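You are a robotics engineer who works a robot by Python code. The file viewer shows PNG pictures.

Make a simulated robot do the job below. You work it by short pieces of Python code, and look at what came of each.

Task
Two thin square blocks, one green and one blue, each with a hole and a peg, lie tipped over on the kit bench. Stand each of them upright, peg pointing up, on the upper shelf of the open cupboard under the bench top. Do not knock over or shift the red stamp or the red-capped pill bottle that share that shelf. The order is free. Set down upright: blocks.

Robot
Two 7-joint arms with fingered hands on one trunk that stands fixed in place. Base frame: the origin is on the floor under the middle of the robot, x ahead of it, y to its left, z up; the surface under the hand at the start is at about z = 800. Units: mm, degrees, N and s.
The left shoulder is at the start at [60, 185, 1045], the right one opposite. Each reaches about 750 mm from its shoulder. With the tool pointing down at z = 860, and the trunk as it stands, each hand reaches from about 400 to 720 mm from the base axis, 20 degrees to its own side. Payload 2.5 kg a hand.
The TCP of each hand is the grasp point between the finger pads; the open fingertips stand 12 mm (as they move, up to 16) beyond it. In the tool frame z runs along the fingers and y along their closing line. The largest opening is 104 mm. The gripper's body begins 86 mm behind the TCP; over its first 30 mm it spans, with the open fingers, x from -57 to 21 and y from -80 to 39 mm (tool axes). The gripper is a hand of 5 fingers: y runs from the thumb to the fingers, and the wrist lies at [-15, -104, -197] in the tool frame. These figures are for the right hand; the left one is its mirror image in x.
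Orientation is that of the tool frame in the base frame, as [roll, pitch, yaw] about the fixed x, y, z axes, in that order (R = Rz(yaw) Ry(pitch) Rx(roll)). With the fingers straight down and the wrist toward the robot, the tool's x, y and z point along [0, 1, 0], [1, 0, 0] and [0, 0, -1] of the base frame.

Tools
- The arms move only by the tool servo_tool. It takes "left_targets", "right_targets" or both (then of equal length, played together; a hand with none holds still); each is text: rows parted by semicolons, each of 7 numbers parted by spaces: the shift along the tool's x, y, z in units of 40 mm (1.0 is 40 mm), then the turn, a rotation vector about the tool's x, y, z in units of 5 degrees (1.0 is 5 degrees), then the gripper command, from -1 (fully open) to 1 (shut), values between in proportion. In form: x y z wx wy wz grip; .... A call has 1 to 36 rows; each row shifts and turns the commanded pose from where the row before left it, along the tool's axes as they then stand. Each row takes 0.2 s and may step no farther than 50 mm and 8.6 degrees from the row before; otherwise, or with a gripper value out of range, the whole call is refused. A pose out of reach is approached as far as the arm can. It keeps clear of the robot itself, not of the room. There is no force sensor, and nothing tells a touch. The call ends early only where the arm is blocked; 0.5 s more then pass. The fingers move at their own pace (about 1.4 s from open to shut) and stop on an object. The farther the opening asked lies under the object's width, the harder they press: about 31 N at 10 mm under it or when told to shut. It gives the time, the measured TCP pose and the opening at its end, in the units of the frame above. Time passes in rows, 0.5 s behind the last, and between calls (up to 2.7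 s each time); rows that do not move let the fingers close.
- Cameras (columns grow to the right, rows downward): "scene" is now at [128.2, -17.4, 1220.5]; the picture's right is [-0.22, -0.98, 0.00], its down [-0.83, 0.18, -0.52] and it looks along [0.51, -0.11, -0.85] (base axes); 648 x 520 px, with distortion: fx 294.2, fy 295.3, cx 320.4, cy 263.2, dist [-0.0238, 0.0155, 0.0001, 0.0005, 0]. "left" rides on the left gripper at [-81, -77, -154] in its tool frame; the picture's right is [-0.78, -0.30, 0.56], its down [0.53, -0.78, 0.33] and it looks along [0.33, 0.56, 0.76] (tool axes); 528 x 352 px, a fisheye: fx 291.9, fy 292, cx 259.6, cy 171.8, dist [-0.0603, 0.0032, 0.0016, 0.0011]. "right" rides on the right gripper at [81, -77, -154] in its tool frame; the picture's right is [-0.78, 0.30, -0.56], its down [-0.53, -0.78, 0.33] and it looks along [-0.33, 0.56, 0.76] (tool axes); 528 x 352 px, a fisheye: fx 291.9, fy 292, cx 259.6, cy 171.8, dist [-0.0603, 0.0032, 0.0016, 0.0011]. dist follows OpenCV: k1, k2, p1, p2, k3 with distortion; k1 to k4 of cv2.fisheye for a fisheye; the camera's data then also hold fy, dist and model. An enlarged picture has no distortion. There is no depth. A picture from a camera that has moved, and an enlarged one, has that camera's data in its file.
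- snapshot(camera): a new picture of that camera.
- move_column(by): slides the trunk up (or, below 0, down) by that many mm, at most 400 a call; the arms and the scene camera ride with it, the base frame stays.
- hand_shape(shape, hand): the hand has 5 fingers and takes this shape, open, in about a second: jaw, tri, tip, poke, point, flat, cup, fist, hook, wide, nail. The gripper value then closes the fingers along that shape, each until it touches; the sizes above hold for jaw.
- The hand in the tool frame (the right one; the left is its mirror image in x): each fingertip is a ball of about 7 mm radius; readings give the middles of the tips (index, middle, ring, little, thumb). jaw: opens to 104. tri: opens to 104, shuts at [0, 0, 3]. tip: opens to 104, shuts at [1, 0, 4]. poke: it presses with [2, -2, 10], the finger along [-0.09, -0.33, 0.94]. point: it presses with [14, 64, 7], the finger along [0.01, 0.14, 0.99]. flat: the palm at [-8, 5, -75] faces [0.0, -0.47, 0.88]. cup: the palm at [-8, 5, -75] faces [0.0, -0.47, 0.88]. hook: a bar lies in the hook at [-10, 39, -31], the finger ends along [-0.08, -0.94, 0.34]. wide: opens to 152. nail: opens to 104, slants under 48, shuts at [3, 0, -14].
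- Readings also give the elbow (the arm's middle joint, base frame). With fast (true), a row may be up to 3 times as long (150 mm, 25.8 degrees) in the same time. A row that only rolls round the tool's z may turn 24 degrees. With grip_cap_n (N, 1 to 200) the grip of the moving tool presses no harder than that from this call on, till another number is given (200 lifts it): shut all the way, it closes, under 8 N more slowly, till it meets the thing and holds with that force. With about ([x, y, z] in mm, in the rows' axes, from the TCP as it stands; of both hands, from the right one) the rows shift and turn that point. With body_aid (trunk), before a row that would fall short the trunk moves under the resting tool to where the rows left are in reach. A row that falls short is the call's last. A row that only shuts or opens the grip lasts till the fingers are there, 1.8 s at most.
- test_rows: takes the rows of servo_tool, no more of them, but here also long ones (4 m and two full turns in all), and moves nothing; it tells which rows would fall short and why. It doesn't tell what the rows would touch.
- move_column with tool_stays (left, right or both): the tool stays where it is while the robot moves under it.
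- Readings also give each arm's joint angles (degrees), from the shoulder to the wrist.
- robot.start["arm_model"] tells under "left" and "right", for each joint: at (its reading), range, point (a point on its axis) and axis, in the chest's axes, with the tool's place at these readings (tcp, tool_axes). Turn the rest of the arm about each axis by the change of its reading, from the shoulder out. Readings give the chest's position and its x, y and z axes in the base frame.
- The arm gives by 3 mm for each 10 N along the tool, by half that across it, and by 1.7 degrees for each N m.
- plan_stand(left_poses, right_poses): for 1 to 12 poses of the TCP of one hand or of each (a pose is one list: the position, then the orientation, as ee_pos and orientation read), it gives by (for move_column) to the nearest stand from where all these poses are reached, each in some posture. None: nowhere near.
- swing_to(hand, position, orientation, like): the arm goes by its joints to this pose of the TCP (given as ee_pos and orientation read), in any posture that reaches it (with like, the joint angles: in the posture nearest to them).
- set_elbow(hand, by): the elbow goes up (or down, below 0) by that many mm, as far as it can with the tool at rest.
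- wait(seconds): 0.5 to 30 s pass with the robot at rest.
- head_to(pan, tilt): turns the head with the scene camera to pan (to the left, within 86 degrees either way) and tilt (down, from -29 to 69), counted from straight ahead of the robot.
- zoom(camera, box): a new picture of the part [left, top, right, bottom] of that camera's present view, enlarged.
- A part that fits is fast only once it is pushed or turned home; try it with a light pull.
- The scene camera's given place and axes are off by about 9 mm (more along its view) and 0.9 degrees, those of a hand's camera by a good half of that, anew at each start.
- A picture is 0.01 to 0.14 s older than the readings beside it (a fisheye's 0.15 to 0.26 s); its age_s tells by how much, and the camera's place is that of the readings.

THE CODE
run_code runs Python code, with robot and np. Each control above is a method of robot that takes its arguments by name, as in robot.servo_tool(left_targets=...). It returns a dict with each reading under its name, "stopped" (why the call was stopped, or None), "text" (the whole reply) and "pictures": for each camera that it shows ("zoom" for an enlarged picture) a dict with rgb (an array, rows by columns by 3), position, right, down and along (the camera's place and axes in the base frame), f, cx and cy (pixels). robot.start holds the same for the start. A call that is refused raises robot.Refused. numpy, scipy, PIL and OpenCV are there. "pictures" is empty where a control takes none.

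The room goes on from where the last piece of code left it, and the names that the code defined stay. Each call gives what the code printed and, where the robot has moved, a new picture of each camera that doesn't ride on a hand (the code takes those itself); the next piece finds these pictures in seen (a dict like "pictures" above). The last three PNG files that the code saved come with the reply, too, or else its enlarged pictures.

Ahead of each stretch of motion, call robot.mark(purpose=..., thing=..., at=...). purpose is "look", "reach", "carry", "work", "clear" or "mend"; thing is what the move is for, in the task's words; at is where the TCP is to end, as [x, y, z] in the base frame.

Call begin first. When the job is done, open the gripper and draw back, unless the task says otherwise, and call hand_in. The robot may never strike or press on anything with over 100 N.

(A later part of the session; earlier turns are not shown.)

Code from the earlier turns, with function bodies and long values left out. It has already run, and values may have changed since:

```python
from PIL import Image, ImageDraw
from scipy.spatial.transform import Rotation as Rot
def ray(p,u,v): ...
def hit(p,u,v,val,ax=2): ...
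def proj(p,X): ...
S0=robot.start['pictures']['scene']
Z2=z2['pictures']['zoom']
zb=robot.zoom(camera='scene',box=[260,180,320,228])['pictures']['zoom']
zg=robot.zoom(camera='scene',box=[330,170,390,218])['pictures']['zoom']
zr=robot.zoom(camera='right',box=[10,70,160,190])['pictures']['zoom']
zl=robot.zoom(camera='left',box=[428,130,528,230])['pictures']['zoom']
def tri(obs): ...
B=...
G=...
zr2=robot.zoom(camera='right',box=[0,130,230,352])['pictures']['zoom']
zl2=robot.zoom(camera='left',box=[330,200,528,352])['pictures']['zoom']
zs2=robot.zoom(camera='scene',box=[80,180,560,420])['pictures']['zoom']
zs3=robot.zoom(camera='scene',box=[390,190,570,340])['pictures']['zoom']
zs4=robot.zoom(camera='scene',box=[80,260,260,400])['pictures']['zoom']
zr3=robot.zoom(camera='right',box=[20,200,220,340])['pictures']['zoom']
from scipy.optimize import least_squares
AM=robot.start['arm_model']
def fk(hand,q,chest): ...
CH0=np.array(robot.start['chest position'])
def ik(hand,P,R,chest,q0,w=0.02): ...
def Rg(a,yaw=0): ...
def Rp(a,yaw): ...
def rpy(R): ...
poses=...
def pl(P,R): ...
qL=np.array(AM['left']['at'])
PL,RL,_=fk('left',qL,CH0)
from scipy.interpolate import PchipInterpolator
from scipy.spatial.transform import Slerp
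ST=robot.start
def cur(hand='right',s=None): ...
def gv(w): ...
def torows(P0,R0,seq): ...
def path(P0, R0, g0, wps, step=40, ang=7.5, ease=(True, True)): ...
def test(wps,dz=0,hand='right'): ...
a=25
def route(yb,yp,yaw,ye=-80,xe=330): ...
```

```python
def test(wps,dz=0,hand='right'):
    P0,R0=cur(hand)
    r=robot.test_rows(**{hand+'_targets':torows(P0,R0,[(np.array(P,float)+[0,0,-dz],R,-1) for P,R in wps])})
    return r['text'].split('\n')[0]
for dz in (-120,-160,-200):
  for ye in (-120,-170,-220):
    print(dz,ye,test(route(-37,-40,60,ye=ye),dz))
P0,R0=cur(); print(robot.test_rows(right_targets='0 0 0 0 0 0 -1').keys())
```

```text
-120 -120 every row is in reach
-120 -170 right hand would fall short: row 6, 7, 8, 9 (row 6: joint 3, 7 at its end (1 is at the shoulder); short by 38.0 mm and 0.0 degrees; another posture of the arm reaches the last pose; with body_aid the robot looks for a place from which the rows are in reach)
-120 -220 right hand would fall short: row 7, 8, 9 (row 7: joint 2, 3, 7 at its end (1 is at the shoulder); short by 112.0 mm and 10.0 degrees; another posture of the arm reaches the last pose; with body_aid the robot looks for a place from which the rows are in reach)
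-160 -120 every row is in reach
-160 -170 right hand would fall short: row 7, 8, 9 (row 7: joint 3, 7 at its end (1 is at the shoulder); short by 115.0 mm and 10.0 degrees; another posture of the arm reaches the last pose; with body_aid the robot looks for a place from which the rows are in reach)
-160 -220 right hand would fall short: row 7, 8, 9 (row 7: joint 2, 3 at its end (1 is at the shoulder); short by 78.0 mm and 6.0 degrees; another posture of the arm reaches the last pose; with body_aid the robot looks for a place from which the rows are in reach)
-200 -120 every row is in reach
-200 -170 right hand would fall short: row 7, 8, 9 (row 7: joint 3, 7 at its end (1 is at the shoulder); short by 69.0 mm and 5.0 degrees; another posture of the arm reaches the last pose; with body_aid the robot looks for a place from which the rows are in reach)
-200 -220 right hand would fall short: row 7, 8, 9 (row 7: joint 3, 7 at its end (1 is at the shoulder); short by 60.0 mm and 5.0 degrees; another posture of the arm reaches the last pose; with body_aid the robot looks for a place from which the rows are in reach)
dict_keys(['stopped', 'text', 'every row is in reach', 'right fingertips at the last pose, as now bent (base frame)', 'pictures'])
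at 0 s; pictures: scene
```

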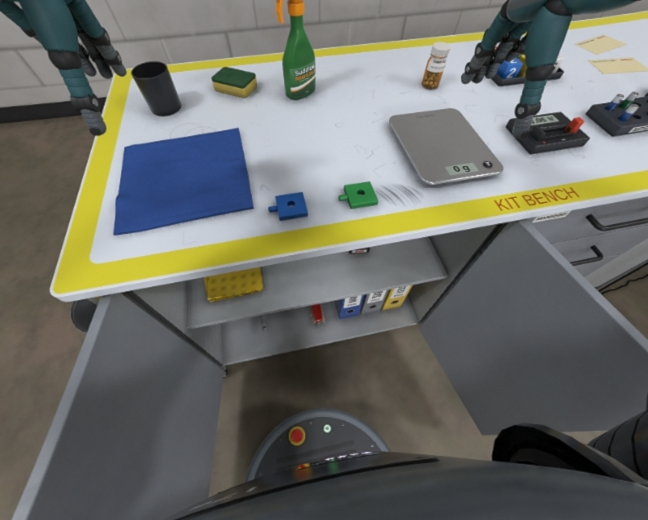

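```python
def show(s):
    global ST
    ST=s
    print({k:s[k] for k in ('stopped','time','right_ee_pos','right_orientation','right_width','right_fingertips','right_joint angles','right_elbow','chest position') if k in s})
robot.mark(purpose='reach',thing='green block',at=[434,-302,875])
s=robot.move_column(by=-130,tool_stays='left'); show(s); print(s['left_ee_pos'],s['left_elbow'],s['left_joint angles'])
s=robot.hand_shape(shape='tri',hand='right'); show(s)
S1=robot.snapshot(camera='scene')['pictures']['scene']; R1=robot.snapshot(camera='right')['pictures']['right']
Image.fromarray(R1['rgb']).resize((1056,704)).save('r.png')
```

```text
{'stopped': None, 'time': 2.7, 'right_ee_pos': [434.4, -301.4, 875.8], 'right_orientation': [-179.9, -0.1, 89.9], 'right_width': 103.8, 'right_fingertips': [[6.4, 58.0, 1.8], [-10.4, 59.3, 3.9], [-28.1, 58.4, -0.6], [-43.4, 57.2, -19.5], [0.5, -58.7, 2.2]], 'right_joint angles': [74.0, 66.3, -32.2, 109.3, -105.7, 102.6, -148.9], 'right_elbow': [180.4, -428.5, 900.1], 'chest position': [4.0, -1.9, 915.9]}
[508.0, 146.7, 1025.6] [279.8, 286.9, 1033.8] [115.9, 25.7, -58.4, 67.2, 69.3, -110.0, 35.1]
{'stopped': None, 'time': 3.6, 'right_ee_pos': [434.3, -301.5, 875.4], 'right_orientation': [-179.9, -0.1, 89.9], 'right_width': 102.3, 'right_fingertips': [[7.7, 57.7, 3.5], [-9.6, 58.5, 3.8], [-24.8, -7.0, -52.1], [-36.2, -8.9, -56.1], [0.5, -58.7, 2.2]], 'right_joint angles': [73.9, 66.3, -32.2, 109.3, -105.7, 102.5, -148.9], 'right_elbow': [180.4, -428.5, 900.1], 'chest position': [4.0, -1.9, 915.9]}
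at 4 s; pictures: scene, r.png
```

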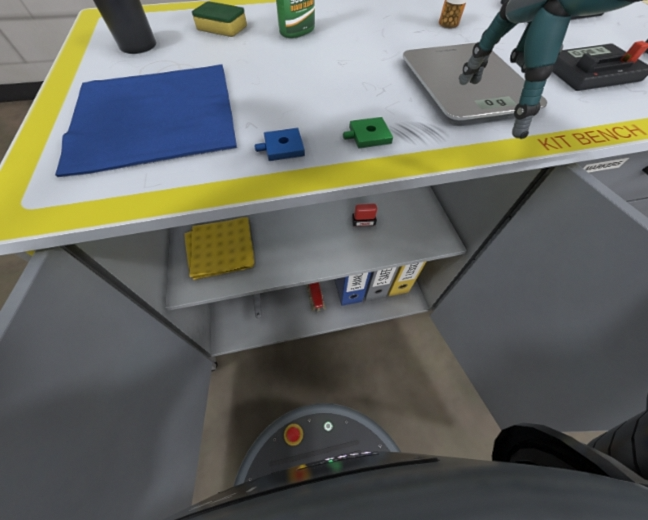

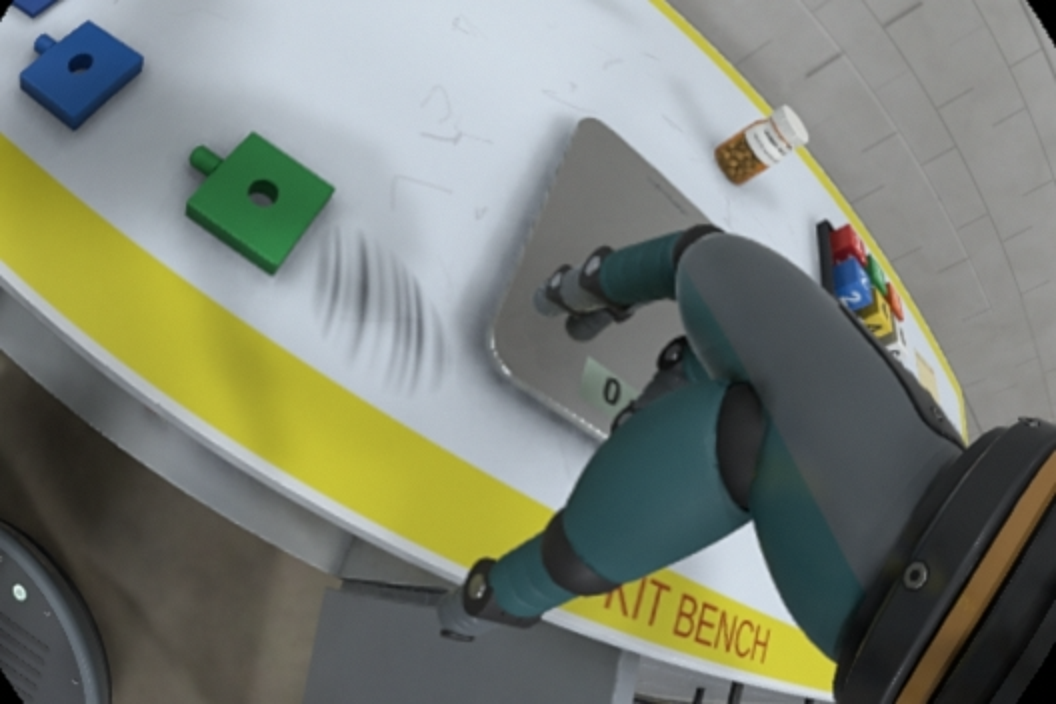

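```python
r1g=robot.zoom(camera='right',box=[80,50,180,150])['pictures']['zoom']
r1b=robot.zoom(camera='right',box=[0,0,80,80])['pictures']['zoom']
s1s=robot.zoom(camera='scene',box=[150,110,480,375])['pictures']['zoom']
```

```text
at 4 s; pictures: 050_zoom.png, 051_zoom.png, 052_zoom.png
```

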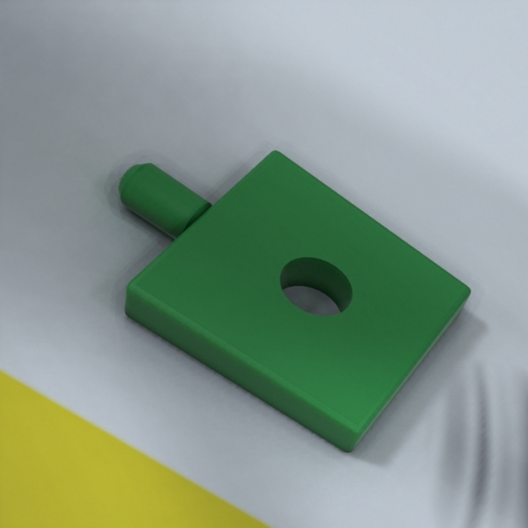

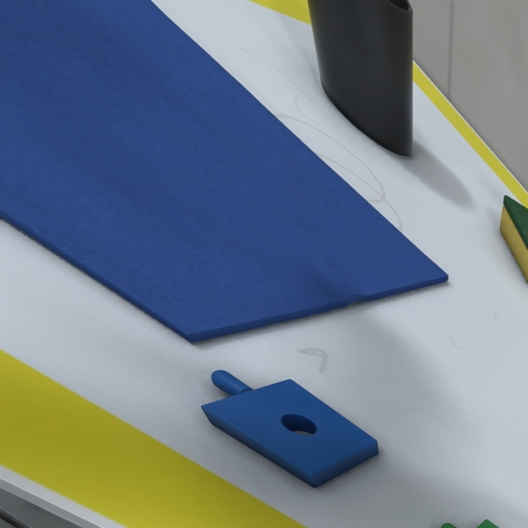

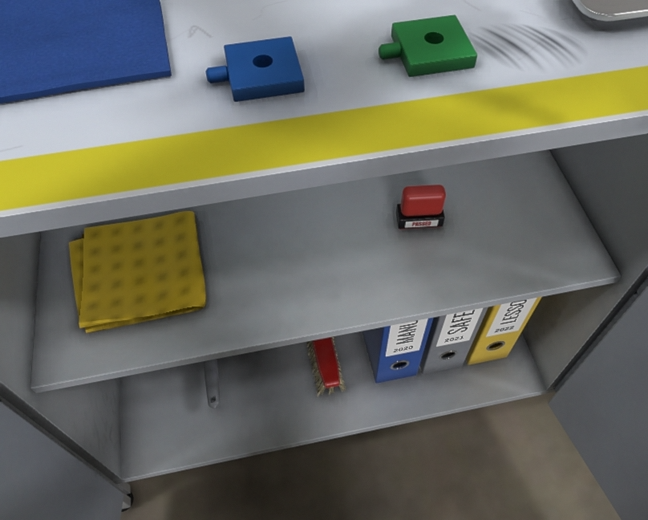

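```python
s1b=robot.zoom(camera='scene',box=[245,80,405,208])['pictures']['zoom']
s1h=robot.zoom(camera='scene',box=[430,0,610,145])['pictures']['zoom']
P,R=cur(); tips=np.array(ST['right_fingertips'])@R.T+P
im=Image.fromarray(s1h['rgb']); d=ImageDraw.Draw(im)
for u,v in proj(s1h,tips): d.ellipse([u-3,v-3,u+3,v+3],outline='red')
im.save('a.png'); print(proj(s1h,tips))
r1h=robot.zoom(camera='right',box=[170,100,410,340])['pictures']['zoom']
im=Image.fromarray(r1h['rgb']); d=ImageDraw.Draw(im)
for u,v in proj(r1h,tips): d.ellipse([u-3,v-3,u+3,v+3],outline='red')
im.save('b.png'); print(proj(r1h,tips))
Image.fromarray(s1b['rgb']).save('c.png')
```

```text
[[104.2 322.9]
 [144.  317.5]
 [366.  237.4]
 [410.4 222.4]
 [287.7 502.8]]
[[206.9 115.3]
 [235.9 135.3]
 [337.5 264. ]
 [372.1 284.7]
 [126.2 402.6]]
at 4 s; pictures: a.png, b.png, c.png
```

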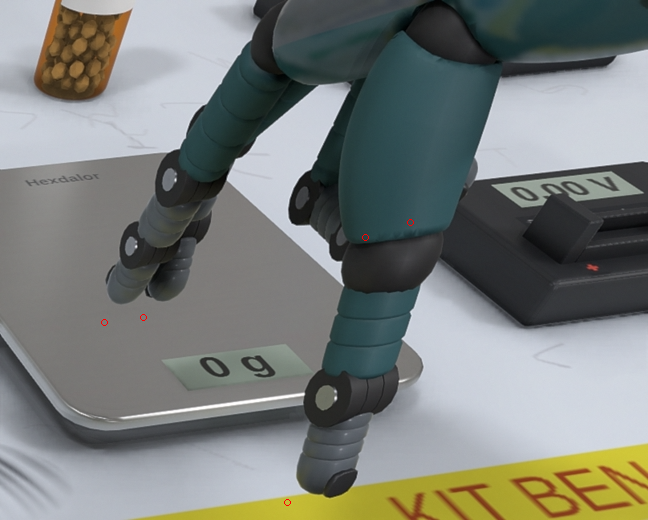

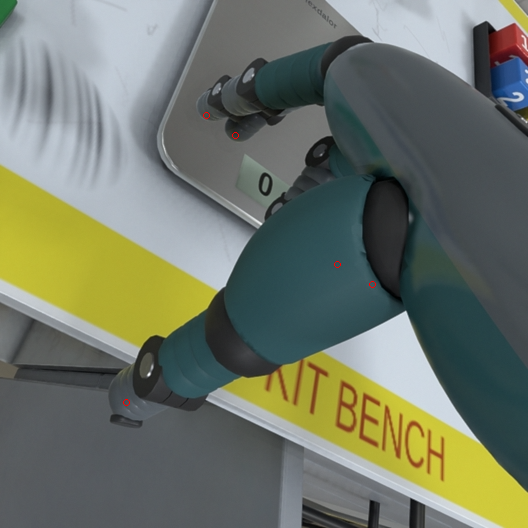

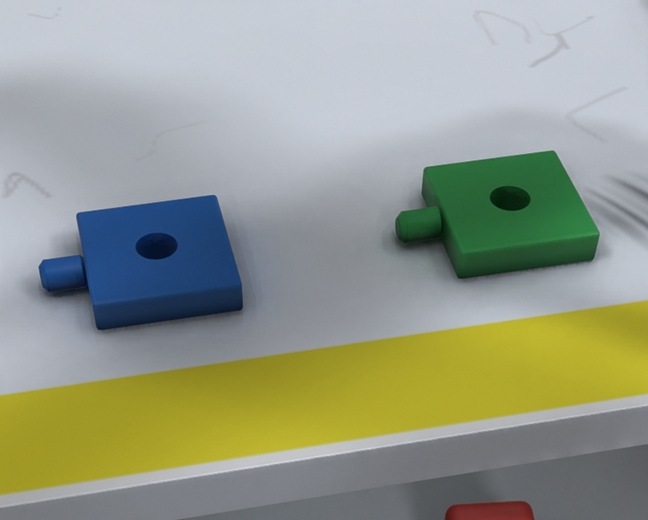

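```python
def corr(p,x):
    q=dict(p); C=np.stack([p['right'],p['down'],p['along']],1)
    q['position']=np.array(p['position'])+C@x[:3]
    C2=C@Rot.from_rotvec(np.radians(x[3:])).as_matrix()
    q['right'],q['down'],q['along']=C2.T
    return q
cam_of={}
for p in (zb,zg,Z2,S0,s1b,s1s,s1h,zs2,zs3,zs4): cam_of[id(p)]=0
for p in (zr,r1g,r1b,r1h,zr2,zr3): cam_of[id(p)]=1
for p in (zl,zl2): cam_of[id(p)]=2
# block obs: (block, sx, sy, top?, pic,u,v)
OB=[]
sg={'far-left':(1,1),'far-right':(1,-1),'near-right':(-1,-1),'near-left':(-1,1),'hole':(0,0)}
for bi,D in enumerate((B,G)):
    for k,o in D.items():
        for q in o: OB.append((bi,*sg[k],1,*q))
OB+=[(0,-1,1,0,zb,213,442),(0,-1,-1,0,zb,519,392),(1,-1,1,0,zg,224,424),(1,-1,-1,0,zg,512,377)]
OB+=[(1,1,1,1,r1g,275,149),(1,1,-1,1,r1g,471,290),(1,-1,-1,1,r1g,359,432),(1,-1,1,1,r1g,127,288),(1,0,0,1,r1g,316,286),(1,-1,1,0,r1g,125,315),(1,-1,-1,0,r1g,351,453)]
OB+=[(0,1,1,1,r1b,289,379),(0,1,-1,1,r1b,378,442),(0,-1,-1,1,r1b,310,475),(0,-1,1,1,r1b,201,405),(0,0,0,1,r1b,299,424),(0,-1,-1,0,r1b,314,488)]
OB+=[(0,1,1,1,s1b,77,212),(0,1,-1,1,s1b,216,195),(0,-1,-1,1,s1b,242,284),(0,-1,1,1,s1b,92,304),(0,0,0,1,s1b,156,246),(0,-1,1,0,s1b,97,330),(0,-1,-1,0,s1b,242,309)]
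OB+=[(1,1,1,1,s1b,424,167),(1,1,-1,1,s1b,555,150),(1,-1,-1,1,s1b,599,235),(1,-1,1,1,s1b,460,252),(1,0,0,1,s1b,510,198),(1,-1,1,0,s1b,458,278),(1,-1,-1,0,s1b,594,260)]
KN=[(tips[0],s1h,123,287),(tips[1],s1h,168,283),(tips[4],s1h,322,470),(tips[0],r1h,209,105),(tips[1],r1h,238,128),(tips[4],r1h,125,400)]
# shelf-level points (x,y free, z = shelf)
SH={'shelfL':[(Z2,39,318),(s1s,31,387),(zs4,388,248)],'shelfR':[(Z2,597,208),(s1s,621,277),(zs3,211,296)],'stampL':[(Z2,387,159),(s1s,399,229)],'stampR':[(Z2,430,156),(s1s,443,225)],'clothL':[(Z2,88,265),(s1s,86,333)]}
def unpack(x): return x[:18].reshape(3,6),x[18:24].reshape(2,3),x[24],x[25],x[26],x[27],x[28:].reshape(-1,2)
def angres(p,u,v,X,c):
    o,d=ray(corr(p,c[cam_of[id(p)]]),u,v); e=X-o; n=np.linalg.norm(e)
    return np.cross(d,e/n),n
def res(x):
    c,b,L,t,zt,zs,sp=unpack(x); r=[]
    for bi,sx,sy,top,p,u,v in OB:
        cs,sn=np.cos(np.radians(b[bi,2])),np.sin(np.radians(b[bi,2]))
        X=np.array([b[bi,0]+L/2*(sx*cs-sy*sn),b[bi,1]+L/2*(sx*sn+sy*cs),zt+t*top])
        e,n=angres(p,u,v,X,c); r+=list(e*n/0.6)
    for X,p,u,v in KN:
        e,n=angres(p,u,v,X,c); r+=list(e*n/1.2)
    for (k,o),xy in zip(SH.items(),sp):
        for p,u,v in o:
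            e,n=angres(p,u,v,np.r_[xy,zs],c); r+=list(e*n/1.5)
    r+=list(c[0]/[5,5,8,.55,.55,.55])+list(c[1]/[3,3,4,.3,.3,.3])+list(c[2]/[3,3,4,.3,.3,.3])+[(zt-800)/5]
    return np.array(r)
x0=np.r_[np.zeros(18),500,-45,0,500,-175,0,50,17,800,480,450,260,450,-470,585,-210,585,-270,520,200]
sol=least_squares(res,x0); c,b,L,t,zt,zs,sp=unpack(sol.x)
sd=np.sqrt(np.diag(np.linalg.inv(sol.jac.T@sol.jac)))
print(c.round(2),b,L,t,zt,zs,sp,sep='\n'); print('sd',sd[18:30],'rms',np.sqrt(np.mean(sol.fun**2)))
CC=c
print('bench edge',[hit(corr(s1b,CC[0]),*q,zt) for q in [(0,497),(640,400)]])
```

```text
[[ 0.9  3.4 13.5 -0.2 -0.2 -0.1]
 [ 0.2  2.7  2.  -0.1 -0.3 -0. ]
 [ 2.  -3.4  4.4  0.1 -0.1 -0. ]]
[[ 501.3  -45.4   -0.1]
 [ 500.7 -175.7   -0.4]]
51.028845275336316
10.884925373888393
801.3823582659711
462.55669381847014
[[ 460.2  268.5]
 [ 456.3 -466.1]
 [ 592.8 -208.3]
 [ 585.6 -269.1]
 [ 518.6  207.8]]
sd [1.4 1.  0.3 1.2 0.9 0.3 0.2 0.3 1.2 8.3 4.8 3.8] rms 0.4883902062497931
bench edge [array([404.7,  19.8, 801.4]), array([ 402.5, -191.6,  801.4])]
at 4 s; pictures: none, as the robot has not moved
```

```python
def route(yb,yp,yaw,a,ye=-120,xe=330):
    return [([500,yb,850],Rg(a)),([500,yb,812],Rg(a)),([490,yb,850],Rg(a-10)),([400,ye,860],Rg(-30)),([xe,ye,820],Rg(a-90)),([xe,ye,700],Rg(a-90)),([370,ye,590],Rp(a,80)),([450,yp-30,535],Rp(a,yaw)),([525,yp,520],Rp(a,yaw)),([525,yp,495],Rp(a,yaw))]
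for a in (25,30,35):
  for yb,yp in ((-160,-10),(-30,-110)):
    for yaw in (45,60):
      print(a,yb,yp,yaw,test(route(yb,yp,yaw,a))[:150])
```

```text
25 -160 -10 45 right hand would fall short: row 8, 9, 10 (row 8: the arm would meet the robot's body; short by 22.0 mm and 6.0 degrees; another posture of the arm re
25 -160 -10 60 every row is in reach
25 -30 -110 45 every row is in reach
25 -30 -110 60 every row is in reach
30 -160 -10 45 right hand would fall short: row 7 (row 7: joint 3, 7 at its end (1 is at the shoulder); short by 114.0 mm and 10.0 degrees; another posture of the ar
30 -160 -10 60 right hand would fall short: row 7 (row 7: joint 3, 7 at its end (1 is at the shoulder); short by 114.0 mm and 10.0 degrees; another posture of the ar
30 -30 -110 45 right hand would fall short: row 7 (row 7: joint 3, 7 at its end (1 is at the shoulder); short by 114.0 mm and 10.0 degrees; another posture of the ar
30 -30 -110 60 right hand would fall short: row 7 (row 7: joint 3, 7 at its end (1 is at the shoulder); short by 114.0 mm and 10.0 degrees; another posture of the ar
35 -160 -10 45 right hand would fall short: row 5, 7, 8, 9, 10 (row 5: joint 4 at its end (1 is at the shoulder); short by 10.0 mm and 3.0 degrees; another posture o
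35 -160 -10 60 right hand would fall short: row 5, 7, 8, 9, 10 (row 5: joint 4 at its end (1 is at the shoulder); short by 10.0 mm and 3.0 degrees; another posture o
35 -30 -110 45 right hand would fall short: row 5, 6, 7, 8, 9, 10 (row 5: joint 4 at its end (1 is at the shoulder); short by 9.0 mm and 2.0 degrees; another posture
35 -30 -110 60 right hand would fall short: row 5, 6, 7, 8, 9, 10 (row 5: joint 4 at its end (1 is at the shoulder); short by 9.0 mm and 2.0 degrees; another posture
at 4 s; pictures: scene
```

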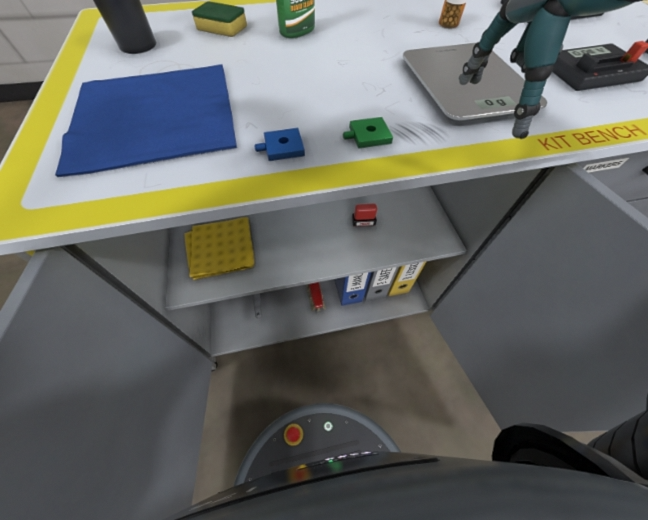

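```python
import itertools,time
def route(yb,yp,yaw,a,ye=-120,xe=330,ro=-65,yw=0,yl=None):
    yl=ye if yl is None else yl
    return [([500,yb,850],Rg(a)),([500,yb,812],Rg(a)),([490,yb,850],Rg(a-10)),([400,(ye+yb)/2,865],Rg(-35,yw/2)),([xe,ye,820],Rg(ro,yw)),([xe,ye,700],Rg(ro,yw)),([380,yl,590],Rp(a,80)),([450,(yp+yl)/2-10,535],Rp(a,yaw)),([525,yp,520],Rp(a,yaw)),([525,yp,495],Rp(a,yaw))]
t0=time.time()
for ro in (-60,-75,-90):
  for yw in (0,12):
    line=''
    for ye in (-40,-70,-100,-130,-160):
        tx=test(route(-160,-15,62,30,ye=ye,ro=ro,yw=yw))
        line+=' | %d:'%ye+('ok' if tx.startswith('every') else tx[29:75])
    print(ro,yw,line)
print(time.time()-t0)
```

```text
-60 0  | -40:row 5, 6, 7 (row 5: joint 4 at its end (1 is a | -70:row 5, 6 (row 5: joint 4 at its end (1 is at t | -100:row 5, 6, 7, 8, 9, 10 (row 5: joint 4 at its e | -130:row 7 (row 7: joint 3, 7 at its end (1 is at t | -160:row 6, 7, 8, 9 (row 6: joint 3, 7 at its end (
-60 12  | -40:ok | -70:ok | -100:row 6 (row 6: joint 7 at its end (1 is at the  | -130:row 6, 7, 8 (row 6: joint 3, 7 at its end (1 i | -160:row 6, 7, 8, 9 (row 6: joint 3, 7 at its end (
-75 0  | -40:row 5, 6 (row 5: joint 4 at its end (1 is at t | -70:row 5, 6, 7, 8, 9, 10 (row 5: joint 4 at its e | -100:row 6, 7, 8, 9 (row 6: joint 3, 7 at its end ( | -130:row 6, 7, 8, 9, 10 (row 6: joint 3, 7 at its e | -160:row 6, 7, 8, 9, 10 (row 6: joint 3, 7 at its e
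-75 12  | -40:ok | -70:ok | -100:row 5, 6, 7, 8 (row 5: joint 7 at its end (1 i | -130:row 6, 7, 8, 9, 10 (row 6: joint 3, 7 at its e | -160:row 6, 7, 8, 9, 10 (row 6: joint 3, 7 at its e
-90 0  | -40:ok | -70:row 5, 6, 7 (row 5: joint 4 at its end (1 is a | -100:row 5, 6, 7, 8, 9, 10 (row 5: joint 3, 7 at it | -130:row 5, 6, 7, 8, 9, 10 (row 5: joint 3, 7 at it | -160:row 6, 7, 8, 9, 10 (row 6: joint 3, 7 at its e
-90 12  | -40:ok | -70:ok | -100:row 5, 6, 7, 8, 9, 10 (row 5: joint 7 at its e | -130:row 5, 6, 7, 8, 9, 10 (row 5: joint 7 at its e | -160:row 5, 6, 7, 8, 9, 10 (row 5: joint 3, 7 at it
18.72264289855957
at 4 s; pictures: scene
```

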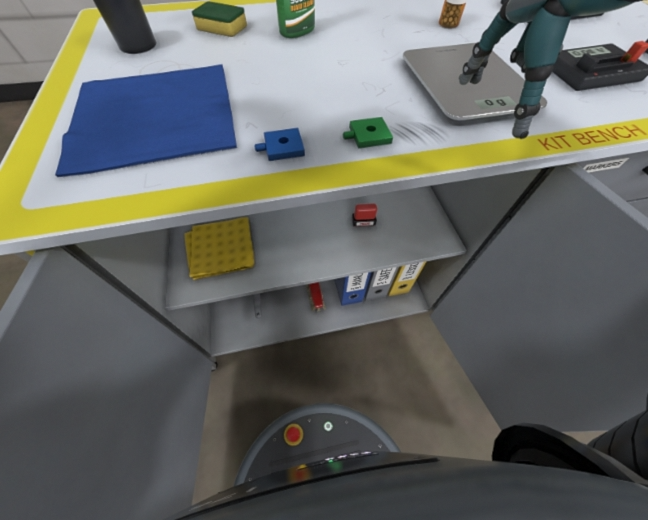

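```python
A=30
robot.mark(purpose='reach',thing='green block',at=[500,-150,840])
s=robot.hand_shape(shape='tip',hand='right'); show(s)
GR=-1
def go(wps,cap=None,pre=None,post=None,dry=False,**kw):
    global GR
    P0,R0=cur(); seq=path(P0,R0,GR,wps,**kw)
    if post: seq+=post
    rows=torows(P0,R0,seq)
    tx=robot.test_rows(right_targets=rows)['text'].split('\n')[0]
    print(len(seq),'rows;',tx)
    if dry or not tx.startswith('every'): return seq
    s=robot.servo_tool(right_targets=rows,**({'grip_cap_n':cap} if cap else {}))
    GR=seq[-1][2]; show(s); print('target',seq[-1][0],rpy(seq[-1][1])); return seq
pre=np.array([500.7,-162.5,809.5])-Rg(A)[:,2]*(8+28)
print(pre)
seq=go([([480,-215,868],Rg(A*0.6),gv(90)),(pre,Rg(A),gv(72))])
def pics(name='r'):
    sc=robot.snapshot(camera='scene')['pictures']['scene']; r=robot.snapshot(camera='right')['pictures']['right']
    return sc,r
S2,R2=pics()
r2=robot.zoom(camera='right',box=[150,90,400,340])['pictures']['zoom']
s2=robot.zoom(camera='scene',box=[300,60,440,172])['pictures']['zoom']
```

```text
{'stopped': None, 'time': 4.5, 'right_ee_pos': [434.4, -301.5, 875.4], 'right_orientation': [-179.9, -0.1, 89.9], 'right_width': 98.3, 'right_fingertips': [[0.7, 57.8, 1.7], [-8.8, -2.8, -44.2], [-25.3, -6.8, -55.3], [-35.6, -9.4, -62.1], [0.5, -58.7, 2.2]], 'right_joint angles': [73.9, 66.3, -32.2, 109.3, -105.7, 102.5, -148.9], 'right_elbow': [180.4, -428.5, 900.1], 'chest position': [4.0, -1.9, 915.9]}
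[ 500.7 -144.5  840.7]
7 rows; every row is in reach
{'stopped': None, 'time': 6.9, 'right_ee_pos': [500.2, -143.4, 840.9], 'right_orientation': [179.7, 30.3, 89.9], 'right_width': 71.1, 'right_fingertips': [[-0.1, 43.5, 4.1], [-9.7, -4.3, -47.7], [-24.9, -7.0, -55.5], [-37.7, -8.1, -61.3], [1.2, -44.6, 3.2]], 'right_joint angles': [106.5, 27.9, -88.8, 99.8, -120.8, 106.2, -126.9], 'right_elbow': [300.8, -295.4, 987.4], 'chest position': [4.2, 0.5, 917.0]}
target [ 500.7 -144.5  840.7] [180.  30.  90.]
at 7 s; pictures: scene, 105_zoom.png, 106_zoom.png
```

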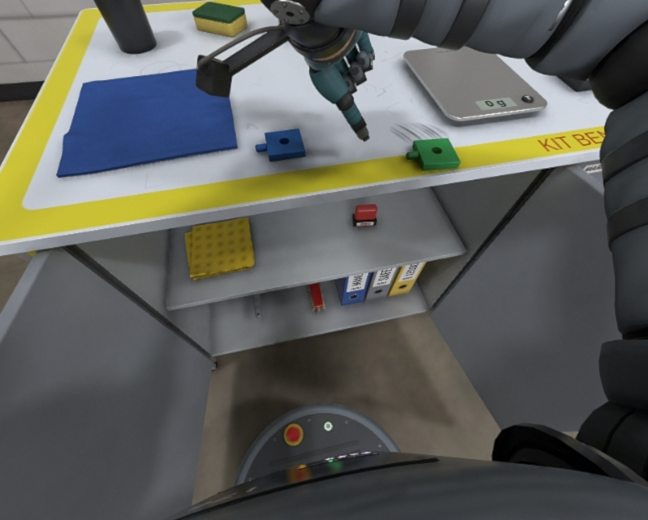

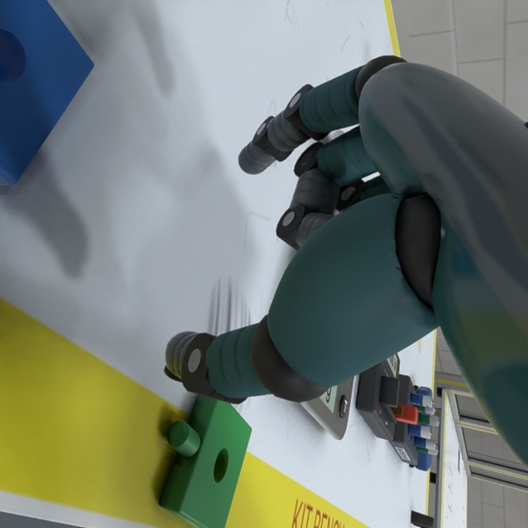

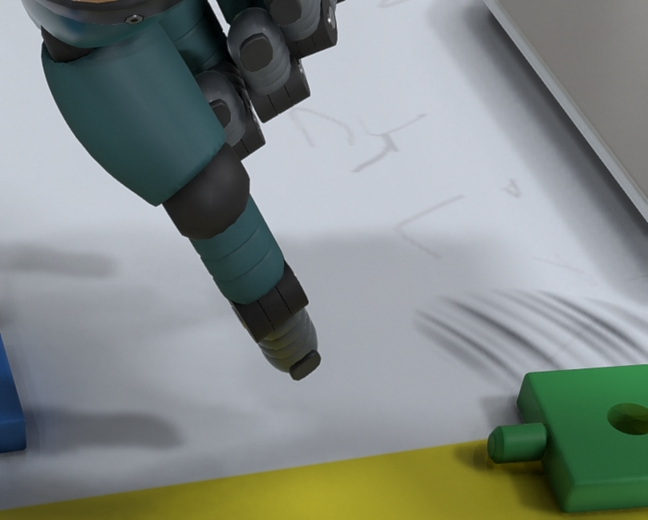

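```python
s2g=robot.zoom(camera='scene',box=[385,118,475,190])['pictures']['zoom']
r2g=robot.zoom(camera='right',box=[190,255,287,352])['pictures']['zoom']
Image.fromarray(R2['rgb']).resize((1056,704)).save('r.png')
Image.fromarray(s2g['rgb']).save('a.png');Image.fromarray(r2g['rgb']).save('b.png')
```

```text
at 7 s; pictures: r.png, a.png, b.png
```

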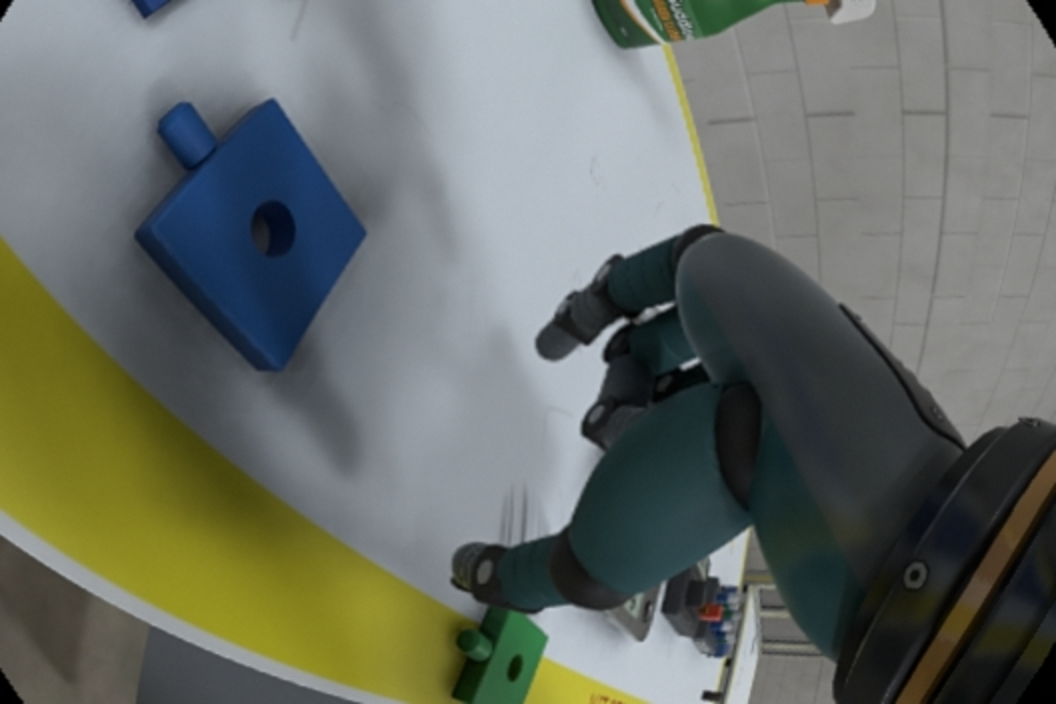

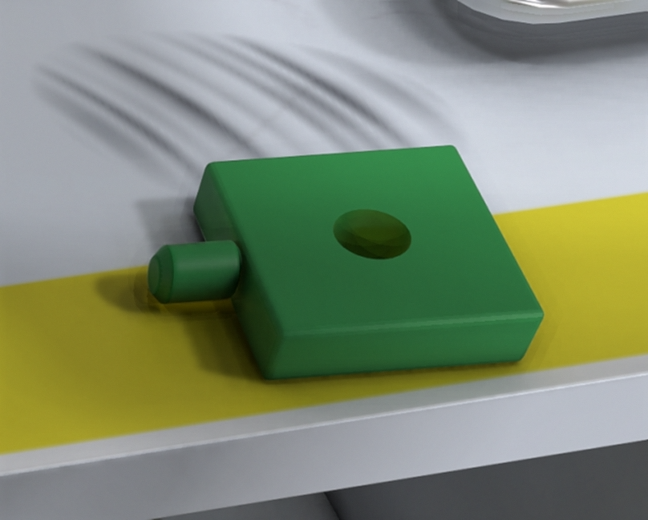

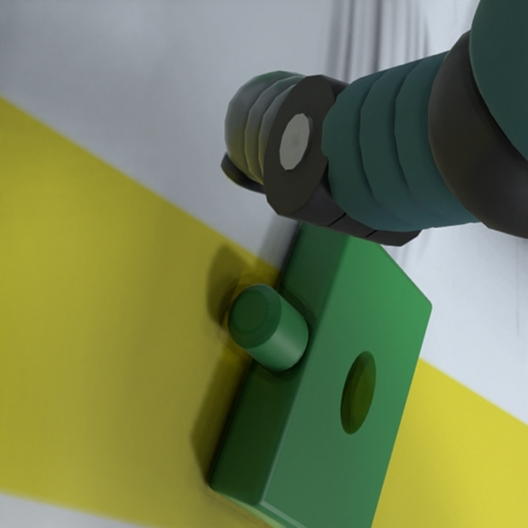

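```python
r2b=robot.zoom(camera='right',box=[55,45,200,190])['pictures']['zoom']
s2b=robot.zoom(camera='scene',box=[240,110,320,174])['pictures']['zoom']
```

```text
at 7 s; pictures: 110_zoom.png, 111_zoom.png
```

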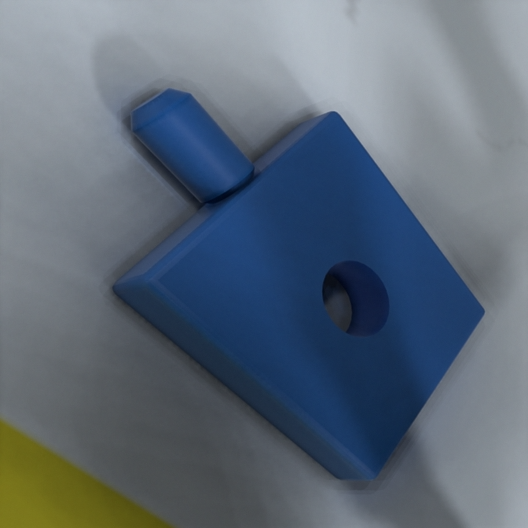

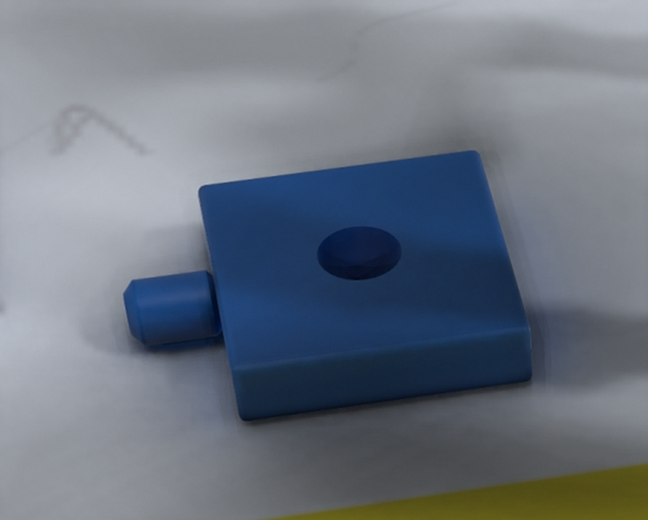

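```python
for p in (s2g,s2b,s2): cam_of[id(p)]=0
for p in (r2g,r2b,r2): cam_of[id(p)]=1
OB+=[(0,1,1,1,r2b,334,110),(0,1,-1,1,r2b,486,311),(0,-1,-1,1,r2b,377,481),(0,-1,1,1,r2b,155,281),(0,0,0,1,r2b,356,298),(0,-1,1,0,r2b,112,289),(0,-1,-1,0,r2b,338,479)]
OB+=[(0,1,1,1,s2b,198,186),(0,1,-1,1,s2b,478,150),(0,-1,-1,1,s2b,530,328),(0,-1,1,1,s2b,233,368),(0,0,0,1,s2b,359,253),(0,-1,1,0,s2b,241,421),(0,-1,-1,0,s2b,531,380)]
OB+=[(2,1,1,1,s2g,209,162),(2,1,-1,1,s2g,455,145),(2,-1,-1,1,s2g,544,315),(2,-1,1,1,s2g,283,333),(2,0,0,1,s2g,372,234),(2,-1,1,0,s2g,265,380),(2,-1,-1,0,s2g,523,362),(2,1,1,0,s2g,193,213)]
OB+=[(2,1,-1,1,r2g,433,304),(2,0,0,1,r2g,358,392),(2,-1,1,1,r2g,259,506),(2,-1,1,0,r2g,207,484)]
P,R=cur(); tips2=np.array(ST['right_fingertips'])@R.T+P
print(proj(corr(r2,CC[1]),tips2[[0,4]]),proj(corr(s2,CC[0]),tips2[[4]]))
KN+=[(tips2[0],r2,253,159),(tips2[4],r2,187,357),(tips2[4],s2,292,349)]
def unpack(x): return x[:18].reshape(3,6),x[18:27].reshape(3,3),x[27],x[28],x[29],x[30],x[31:].reshape(-1,2)
x0=np.r_[sol.x[:24],435,-245,-4,sol.x[24:]]
sol=least_squares(res,x0,loss='soft_l1'); c,b,L,t,zt,zs,sp=unpack(sol.x)
sd=np.sqrt(np.diag(np.linalg.inv(sol.jac.T@sol.jac)))
print(c.round(2),b,L,t,zt,zs,sp,sep='\n'); print('sd',sd[18:33],'rms',np.sqrt(np.mean(sol.fun**2)))
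CC=c
print('bench edge',[hit(corr(s2g,CC[0]),*q,zt) for q in [(0,472),(640,375)]])
print(np.linalg.norm(sol.fun[:3*len(OB)].reshape(-1,3),axis=1)[-26:]*.6, np.linalg.norm(sol.fun[3*len(OB):3*(len(OB)+len(KN))].reshape(-1,3),axis=1)*1.2)
```

```text
[[252.4 157.5]
 [181.9 356.2]] [[285.2 353.5]]
[[ 2.4  3.8 14.1 -0.2 -0.2 -0.4]
 [ 0.1  2.4  1.9 -0.2 -0.3 -0.4]
 [ 2.8 -2.6  4.   0.  -0.1 -0.1]]
[[ 499.7  -45.7    0.1]
 [ 499.9 -175.7   -0.2]
 [ 435.5 -250.1   -5.7]]
50.896122692092305
11.011309286949203
800.9892483565799
461.93167828883895
[[ 457.6  267.5]
 [ 456.9 -467. ]
 [ 592.2 -208.5]
 [ 585.2 -269.2]
 [ 516.3  207. ]]
sd [1.  1.  0.3 0.9 0.8 0.3 0.8 0.9 0.4 0.2 0.3 0.7 8.7 4.8 3.9] rms 0.5103170622718399
bench edge [array([ 400. , -164.6,  801. ]), array([ 399.3, -293.4,  801. ])]
[0.6 0.2 0.8 1.1 0.1 0.2 0.5 0.2 0.3 0.5 0.  0.2 0.2 0.1 0.3 0.1 0.2 0.3 0.5 0.2 0.3 0.5 0.8 0.2 0.2 0.3] [1.2 0.6 0.6 1.5 0.5 1.2 0.4 2.1 2.3]
at 7 s; pictures: none, as the robot has not moved
```

```python
def grasp_pose(cx,cy,yaw,u=13,zc=808.6):
    R=Rg(A,yaw); ud=np.array([-np.sin(np.radians(yaw)),np.cos(np.radians(yaw)),0])
    return np.array([cx,cy,zc])+u*ud-R@np.array([0.5,-0.5,4]),R
Pg,RG=grasp_pose(*b[2]); print(Pg)
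robot.mark(purpose='reach',thing='green block',at=list(map(float,Pg)))
seq=go([(Pg+[4,16,29],RG,gv(72)),(Pg+[0,4,13],RG,gv(72)),(Pg,RG,gv(72))],step=25)
r3=robot.zoom(camera='right',box=[170,110,370,340])['pictures']['zoom']
s3=robot.zoom(camera='scene',box=[385,112,475,184])['pictures']['zoom']
```

```text
[ 437.4 -235.7  812.3]
8 rows; every row is in reach
{'stopped': None, 'time': 8.9, 'right_ee_pos': [437.1, -235.2, 812.5], 'right_orientation': [-179.8, 29.8, 84.4], 'right_width': 71.1, 'right_fingertips': [[-0.1, 43.5, 4.1], [-9.7, -4.3, -47.7], [-24.9, -7.0, -55.5], [-37.7, -8.1, -61.3], [1.2, -44.6, 3.2]], 'right_joint angles': [119.1, 48.2, -105.8, 121.5, -114.4, 100.5, -117.1], 'right_elbow': [231.3, -375.7, 1004.7], 'chest position': [3.8, 0.1, 915.7]}
target [ 437.4 -235.7  812.3] [180.   30.   84.3]
at 9 s; pictures: scene, 114_zoom.png, 115_zoom.png
```

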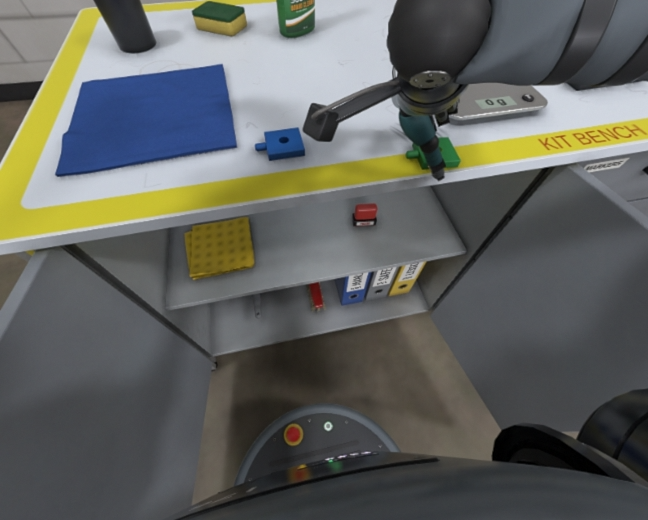

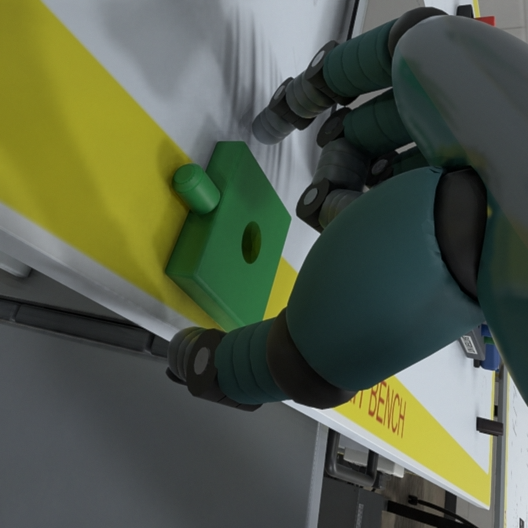

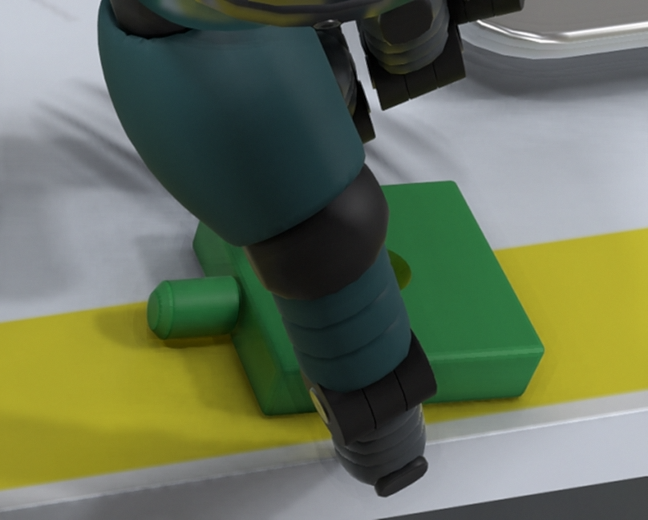

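```python
def blockpts(cx,cy,yaw):
    cs,sn=np.cos(np.radians(yaw)),np.sin(np.radians(yaw))
    return np.array([[cx+L/2*(sx*cs-sy*sn),cy+L/2*(sx*sn+sy*cs),zt+t*top] for top in (0,1) for sx,sy in ((1,1),(1,-1),(-1,-1),(-1,1))])
ED=[(0,1),(1,2),(2,3),(3,0),(4,5),(5,6),(6,7),(7,4),(0,4),(1,5),(2,6),(3,7)]
def overlay(p,ci,box,pts,name,sc=1.5):
    q=corr(p,CC[ci]); im=Image.fromarray(p['rgb']); im=im.resize((int(im.width*sc),int(im.height*sc))); d=ImageDraw.Draw(im)
    if box is not None:
        uv=proj(q,box)*sc
        for i,j in ED: d.line([*uv[i],*uv[j]],fill='white')
    if len(pts):
      for u,v in proj(q,pts)*sc: d.ellipse([u-3,v-3,u+3,v+3],outline='red')
    im.save(name)
P,R=cur(); tp=np.array(ST['right_fingertips'])[[0,4]]@R.T+P; print(tp)
m=tp.mean(0); e=(tp[0]-tp[1])/np.linalg.norm(tp[0]-tp[1])
pts=np.array([tp[0],tp[1],m+25.5*e,m-25.5*e])
overlay(r3,1,blockpts(*b[2]),pts,'a.png');overlay(s3,0,blockpts(*b[2]),pts,'b.png')
```

```text
[[ 480.2 -241.6  808.9]
 [ 392.7 -231.3  809.3]]
at 9 s; pictures: a.png, b.png
```

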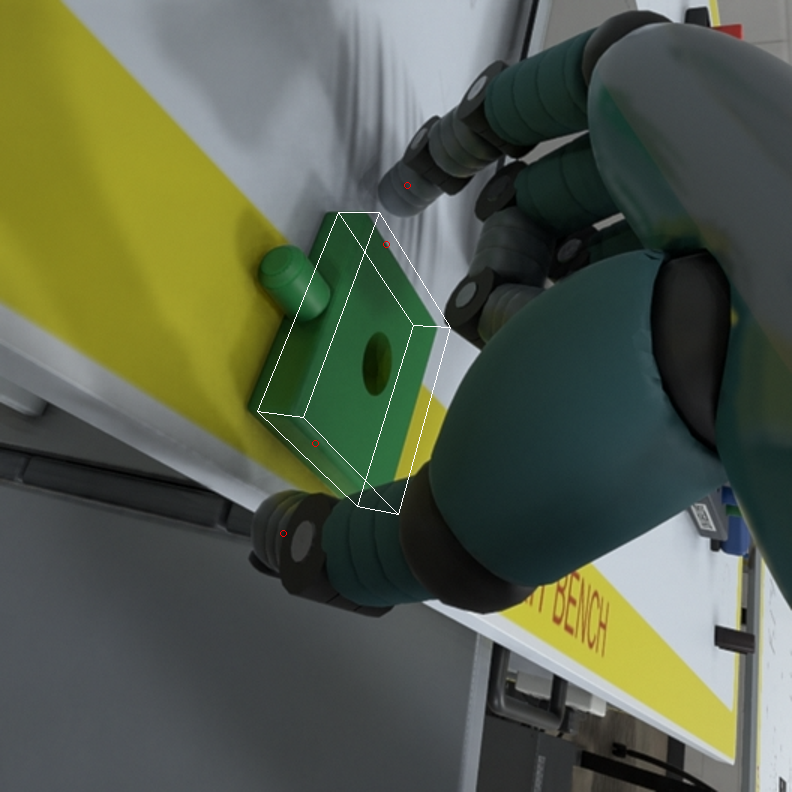

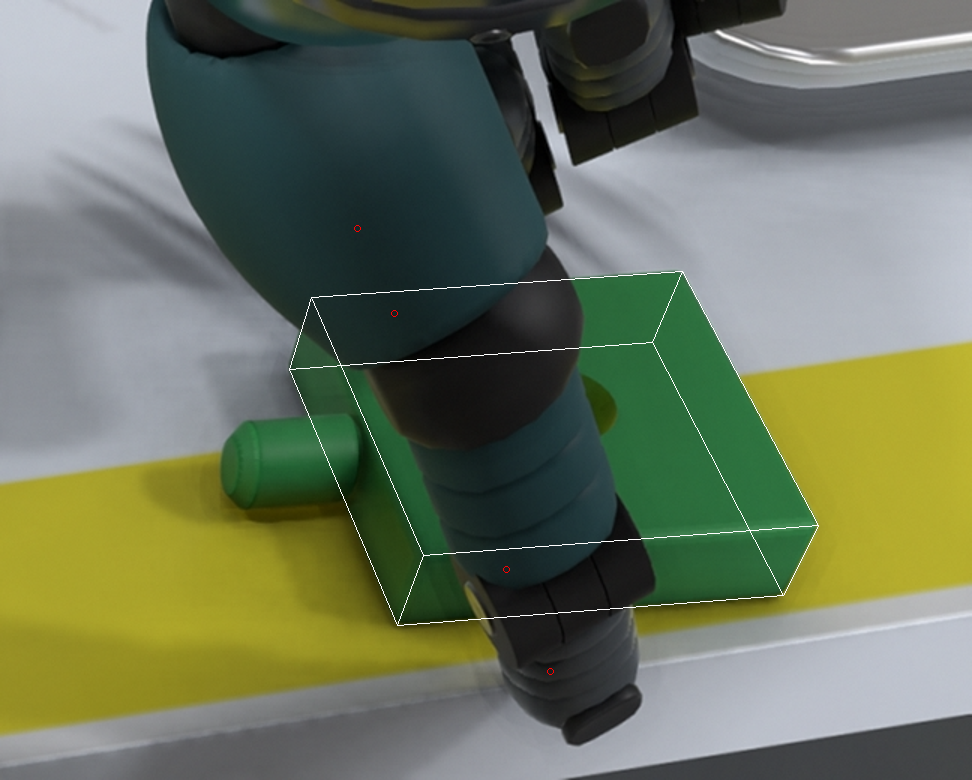

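```python
cam_of[id(r3)]=1; cam_of[id(s3)]=0
o3=[(2,1,1,1,r3,245,141.5),(2,1,1,0,r3,218,141.5),(2,-1,1,0,r3,165,272),(2,-1,1,1,r3,194,279),(2,1,-1,1,r3,292,217),(2,0,0,1,r3,251,242)]
OB+=o3
KN+=[(tp[0],r3,268,127),(tp[1],r3,189,356),(tp[1],s3,379,440)]
sol=least_squares(res,sol.x,loss='soft_l1'); c,b,L,t,zt,zs,sp=unpack(sol.x); CC=c
print(c.round(2),b,L,t,zt,zs,sep='\n')
print(np.linalg.norm(sol.fun[:3*len(OB)].reshape(-1,3),axis=1)[-32:]*.6, np.linalg.norm(sol.fun[3*len(OB):3*(len(OB)+len(KN))].reshape(-1,3),axis=1)*1.2)
def fitblock(obs,x0,ci=1):
    def f(x):
        r=[]
        for _,sx,sy,top,p,u,v in obs:
            cs,sn=np.cos(np.radians(x[3])),np.sin(np.radians(x[3]))
            X=np.array([x[0]+L/2*(sx*cs-sy*sn),x[1]+L/2*(sx*sn+sy*cs),x[2]+t*top])
            r+=list(proj(corr(p,CC[cam_of[id(p)]]),X)[0]-[u,v])
        return r
    s=least_squares(f,x0); return s.x,np.abs(s.fun).max()
print(fitblock(o3,[435,-250,800,-5]))
overlay(r3,1,blockpts(*b[2]),pts,'a.png')
```

```text
[[ 0.8  3.3 16.  -0.2 -0.1 -0.1]
 [ 0.6  1.5  2.7 -0.4 -0.2 -0.2]
 [ 3.  -4.   5.2  0.1 -0.1 -0. ]]
[[ 501.5  -46.4   -0.2]
 [ 501.1 -176.4   -0.5]
 [ 435.7 -250.    -5.8]]
50.918891185904364
11.02418764215836
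800.2321134872394
460.12474681215303
[0.4 0.3 1.2 1.1 0.1 0.4 0.7 0.2 0.3 0.5 0.1 0.2 0.2 0.1 0.6 0.4 0.2 0.6 0.7 0.5 0.2 0.4 0.1 0.6 1.  0.5 1.5 1.4 1.2 1.3 2.3 1.8] [1.2 1.2 0.6 1.5 0.5 0.6 0.9 2.5 2.2 1.5 0.6 1.8]
(array([ 436.8, -252.1,  797.1,   -5.5]), np.float64(1.6286905235435256))
at 9 s; pictures: a.png
```

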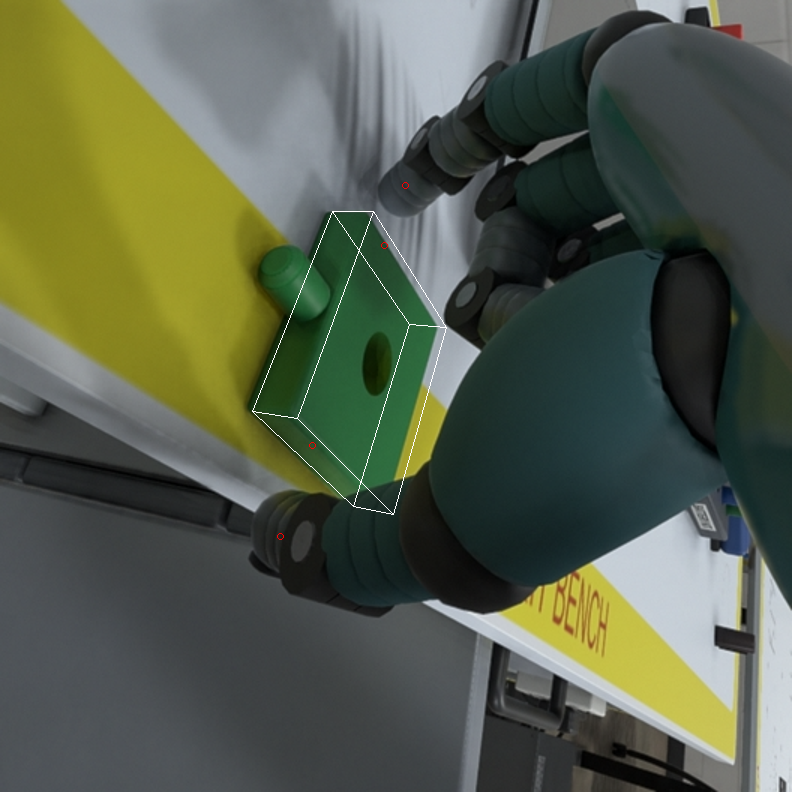

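```python
P0,R0=cur()
Pg2=P0+[-0.3,-1,-3.0]
rows=torows(P0,R0,[(Pg2,R0,gv(72)),(Pg2,R0,gv(66)),(Pg2,R0,1)])
s=robot.servo_tool(right_targets=rows,grip_cap_n=18); GR=1; show(s)
r4=robot.zoom(camera='right',box=[170,110,370,340])['pictures']['zoom']
s4=robot.zoom(camera='scene',box=[385,112,475,184])['pictures']['zoom']
```

```text
{'stopped': None, 'time': 10.6, 'right_ee_pos': [436.6, -237.8, 812.4], 'right_orientation': [179.7, 29.9, 84.0], 'right_width': 44.6, 'right_fingertips': [[0.2, 28.0, 3.6], [-8.9, -4.6, -54.5], [-25.0, -7.3, -61.3], [-35.7, -6.8, -67.1], [-0.5, -32.6, 2.9]], 'right_joint angles': [118.9, 48.4, -106.0, 121.8, -114.9, 100.5, -116.8], 'right_elbow': [231.7, -371.7, 1003.6], 'chest position': [2.3, 0.1, 915.4]}
at 11 s; pictures: scene, 118_zoom.png, 119_zoom.png
```

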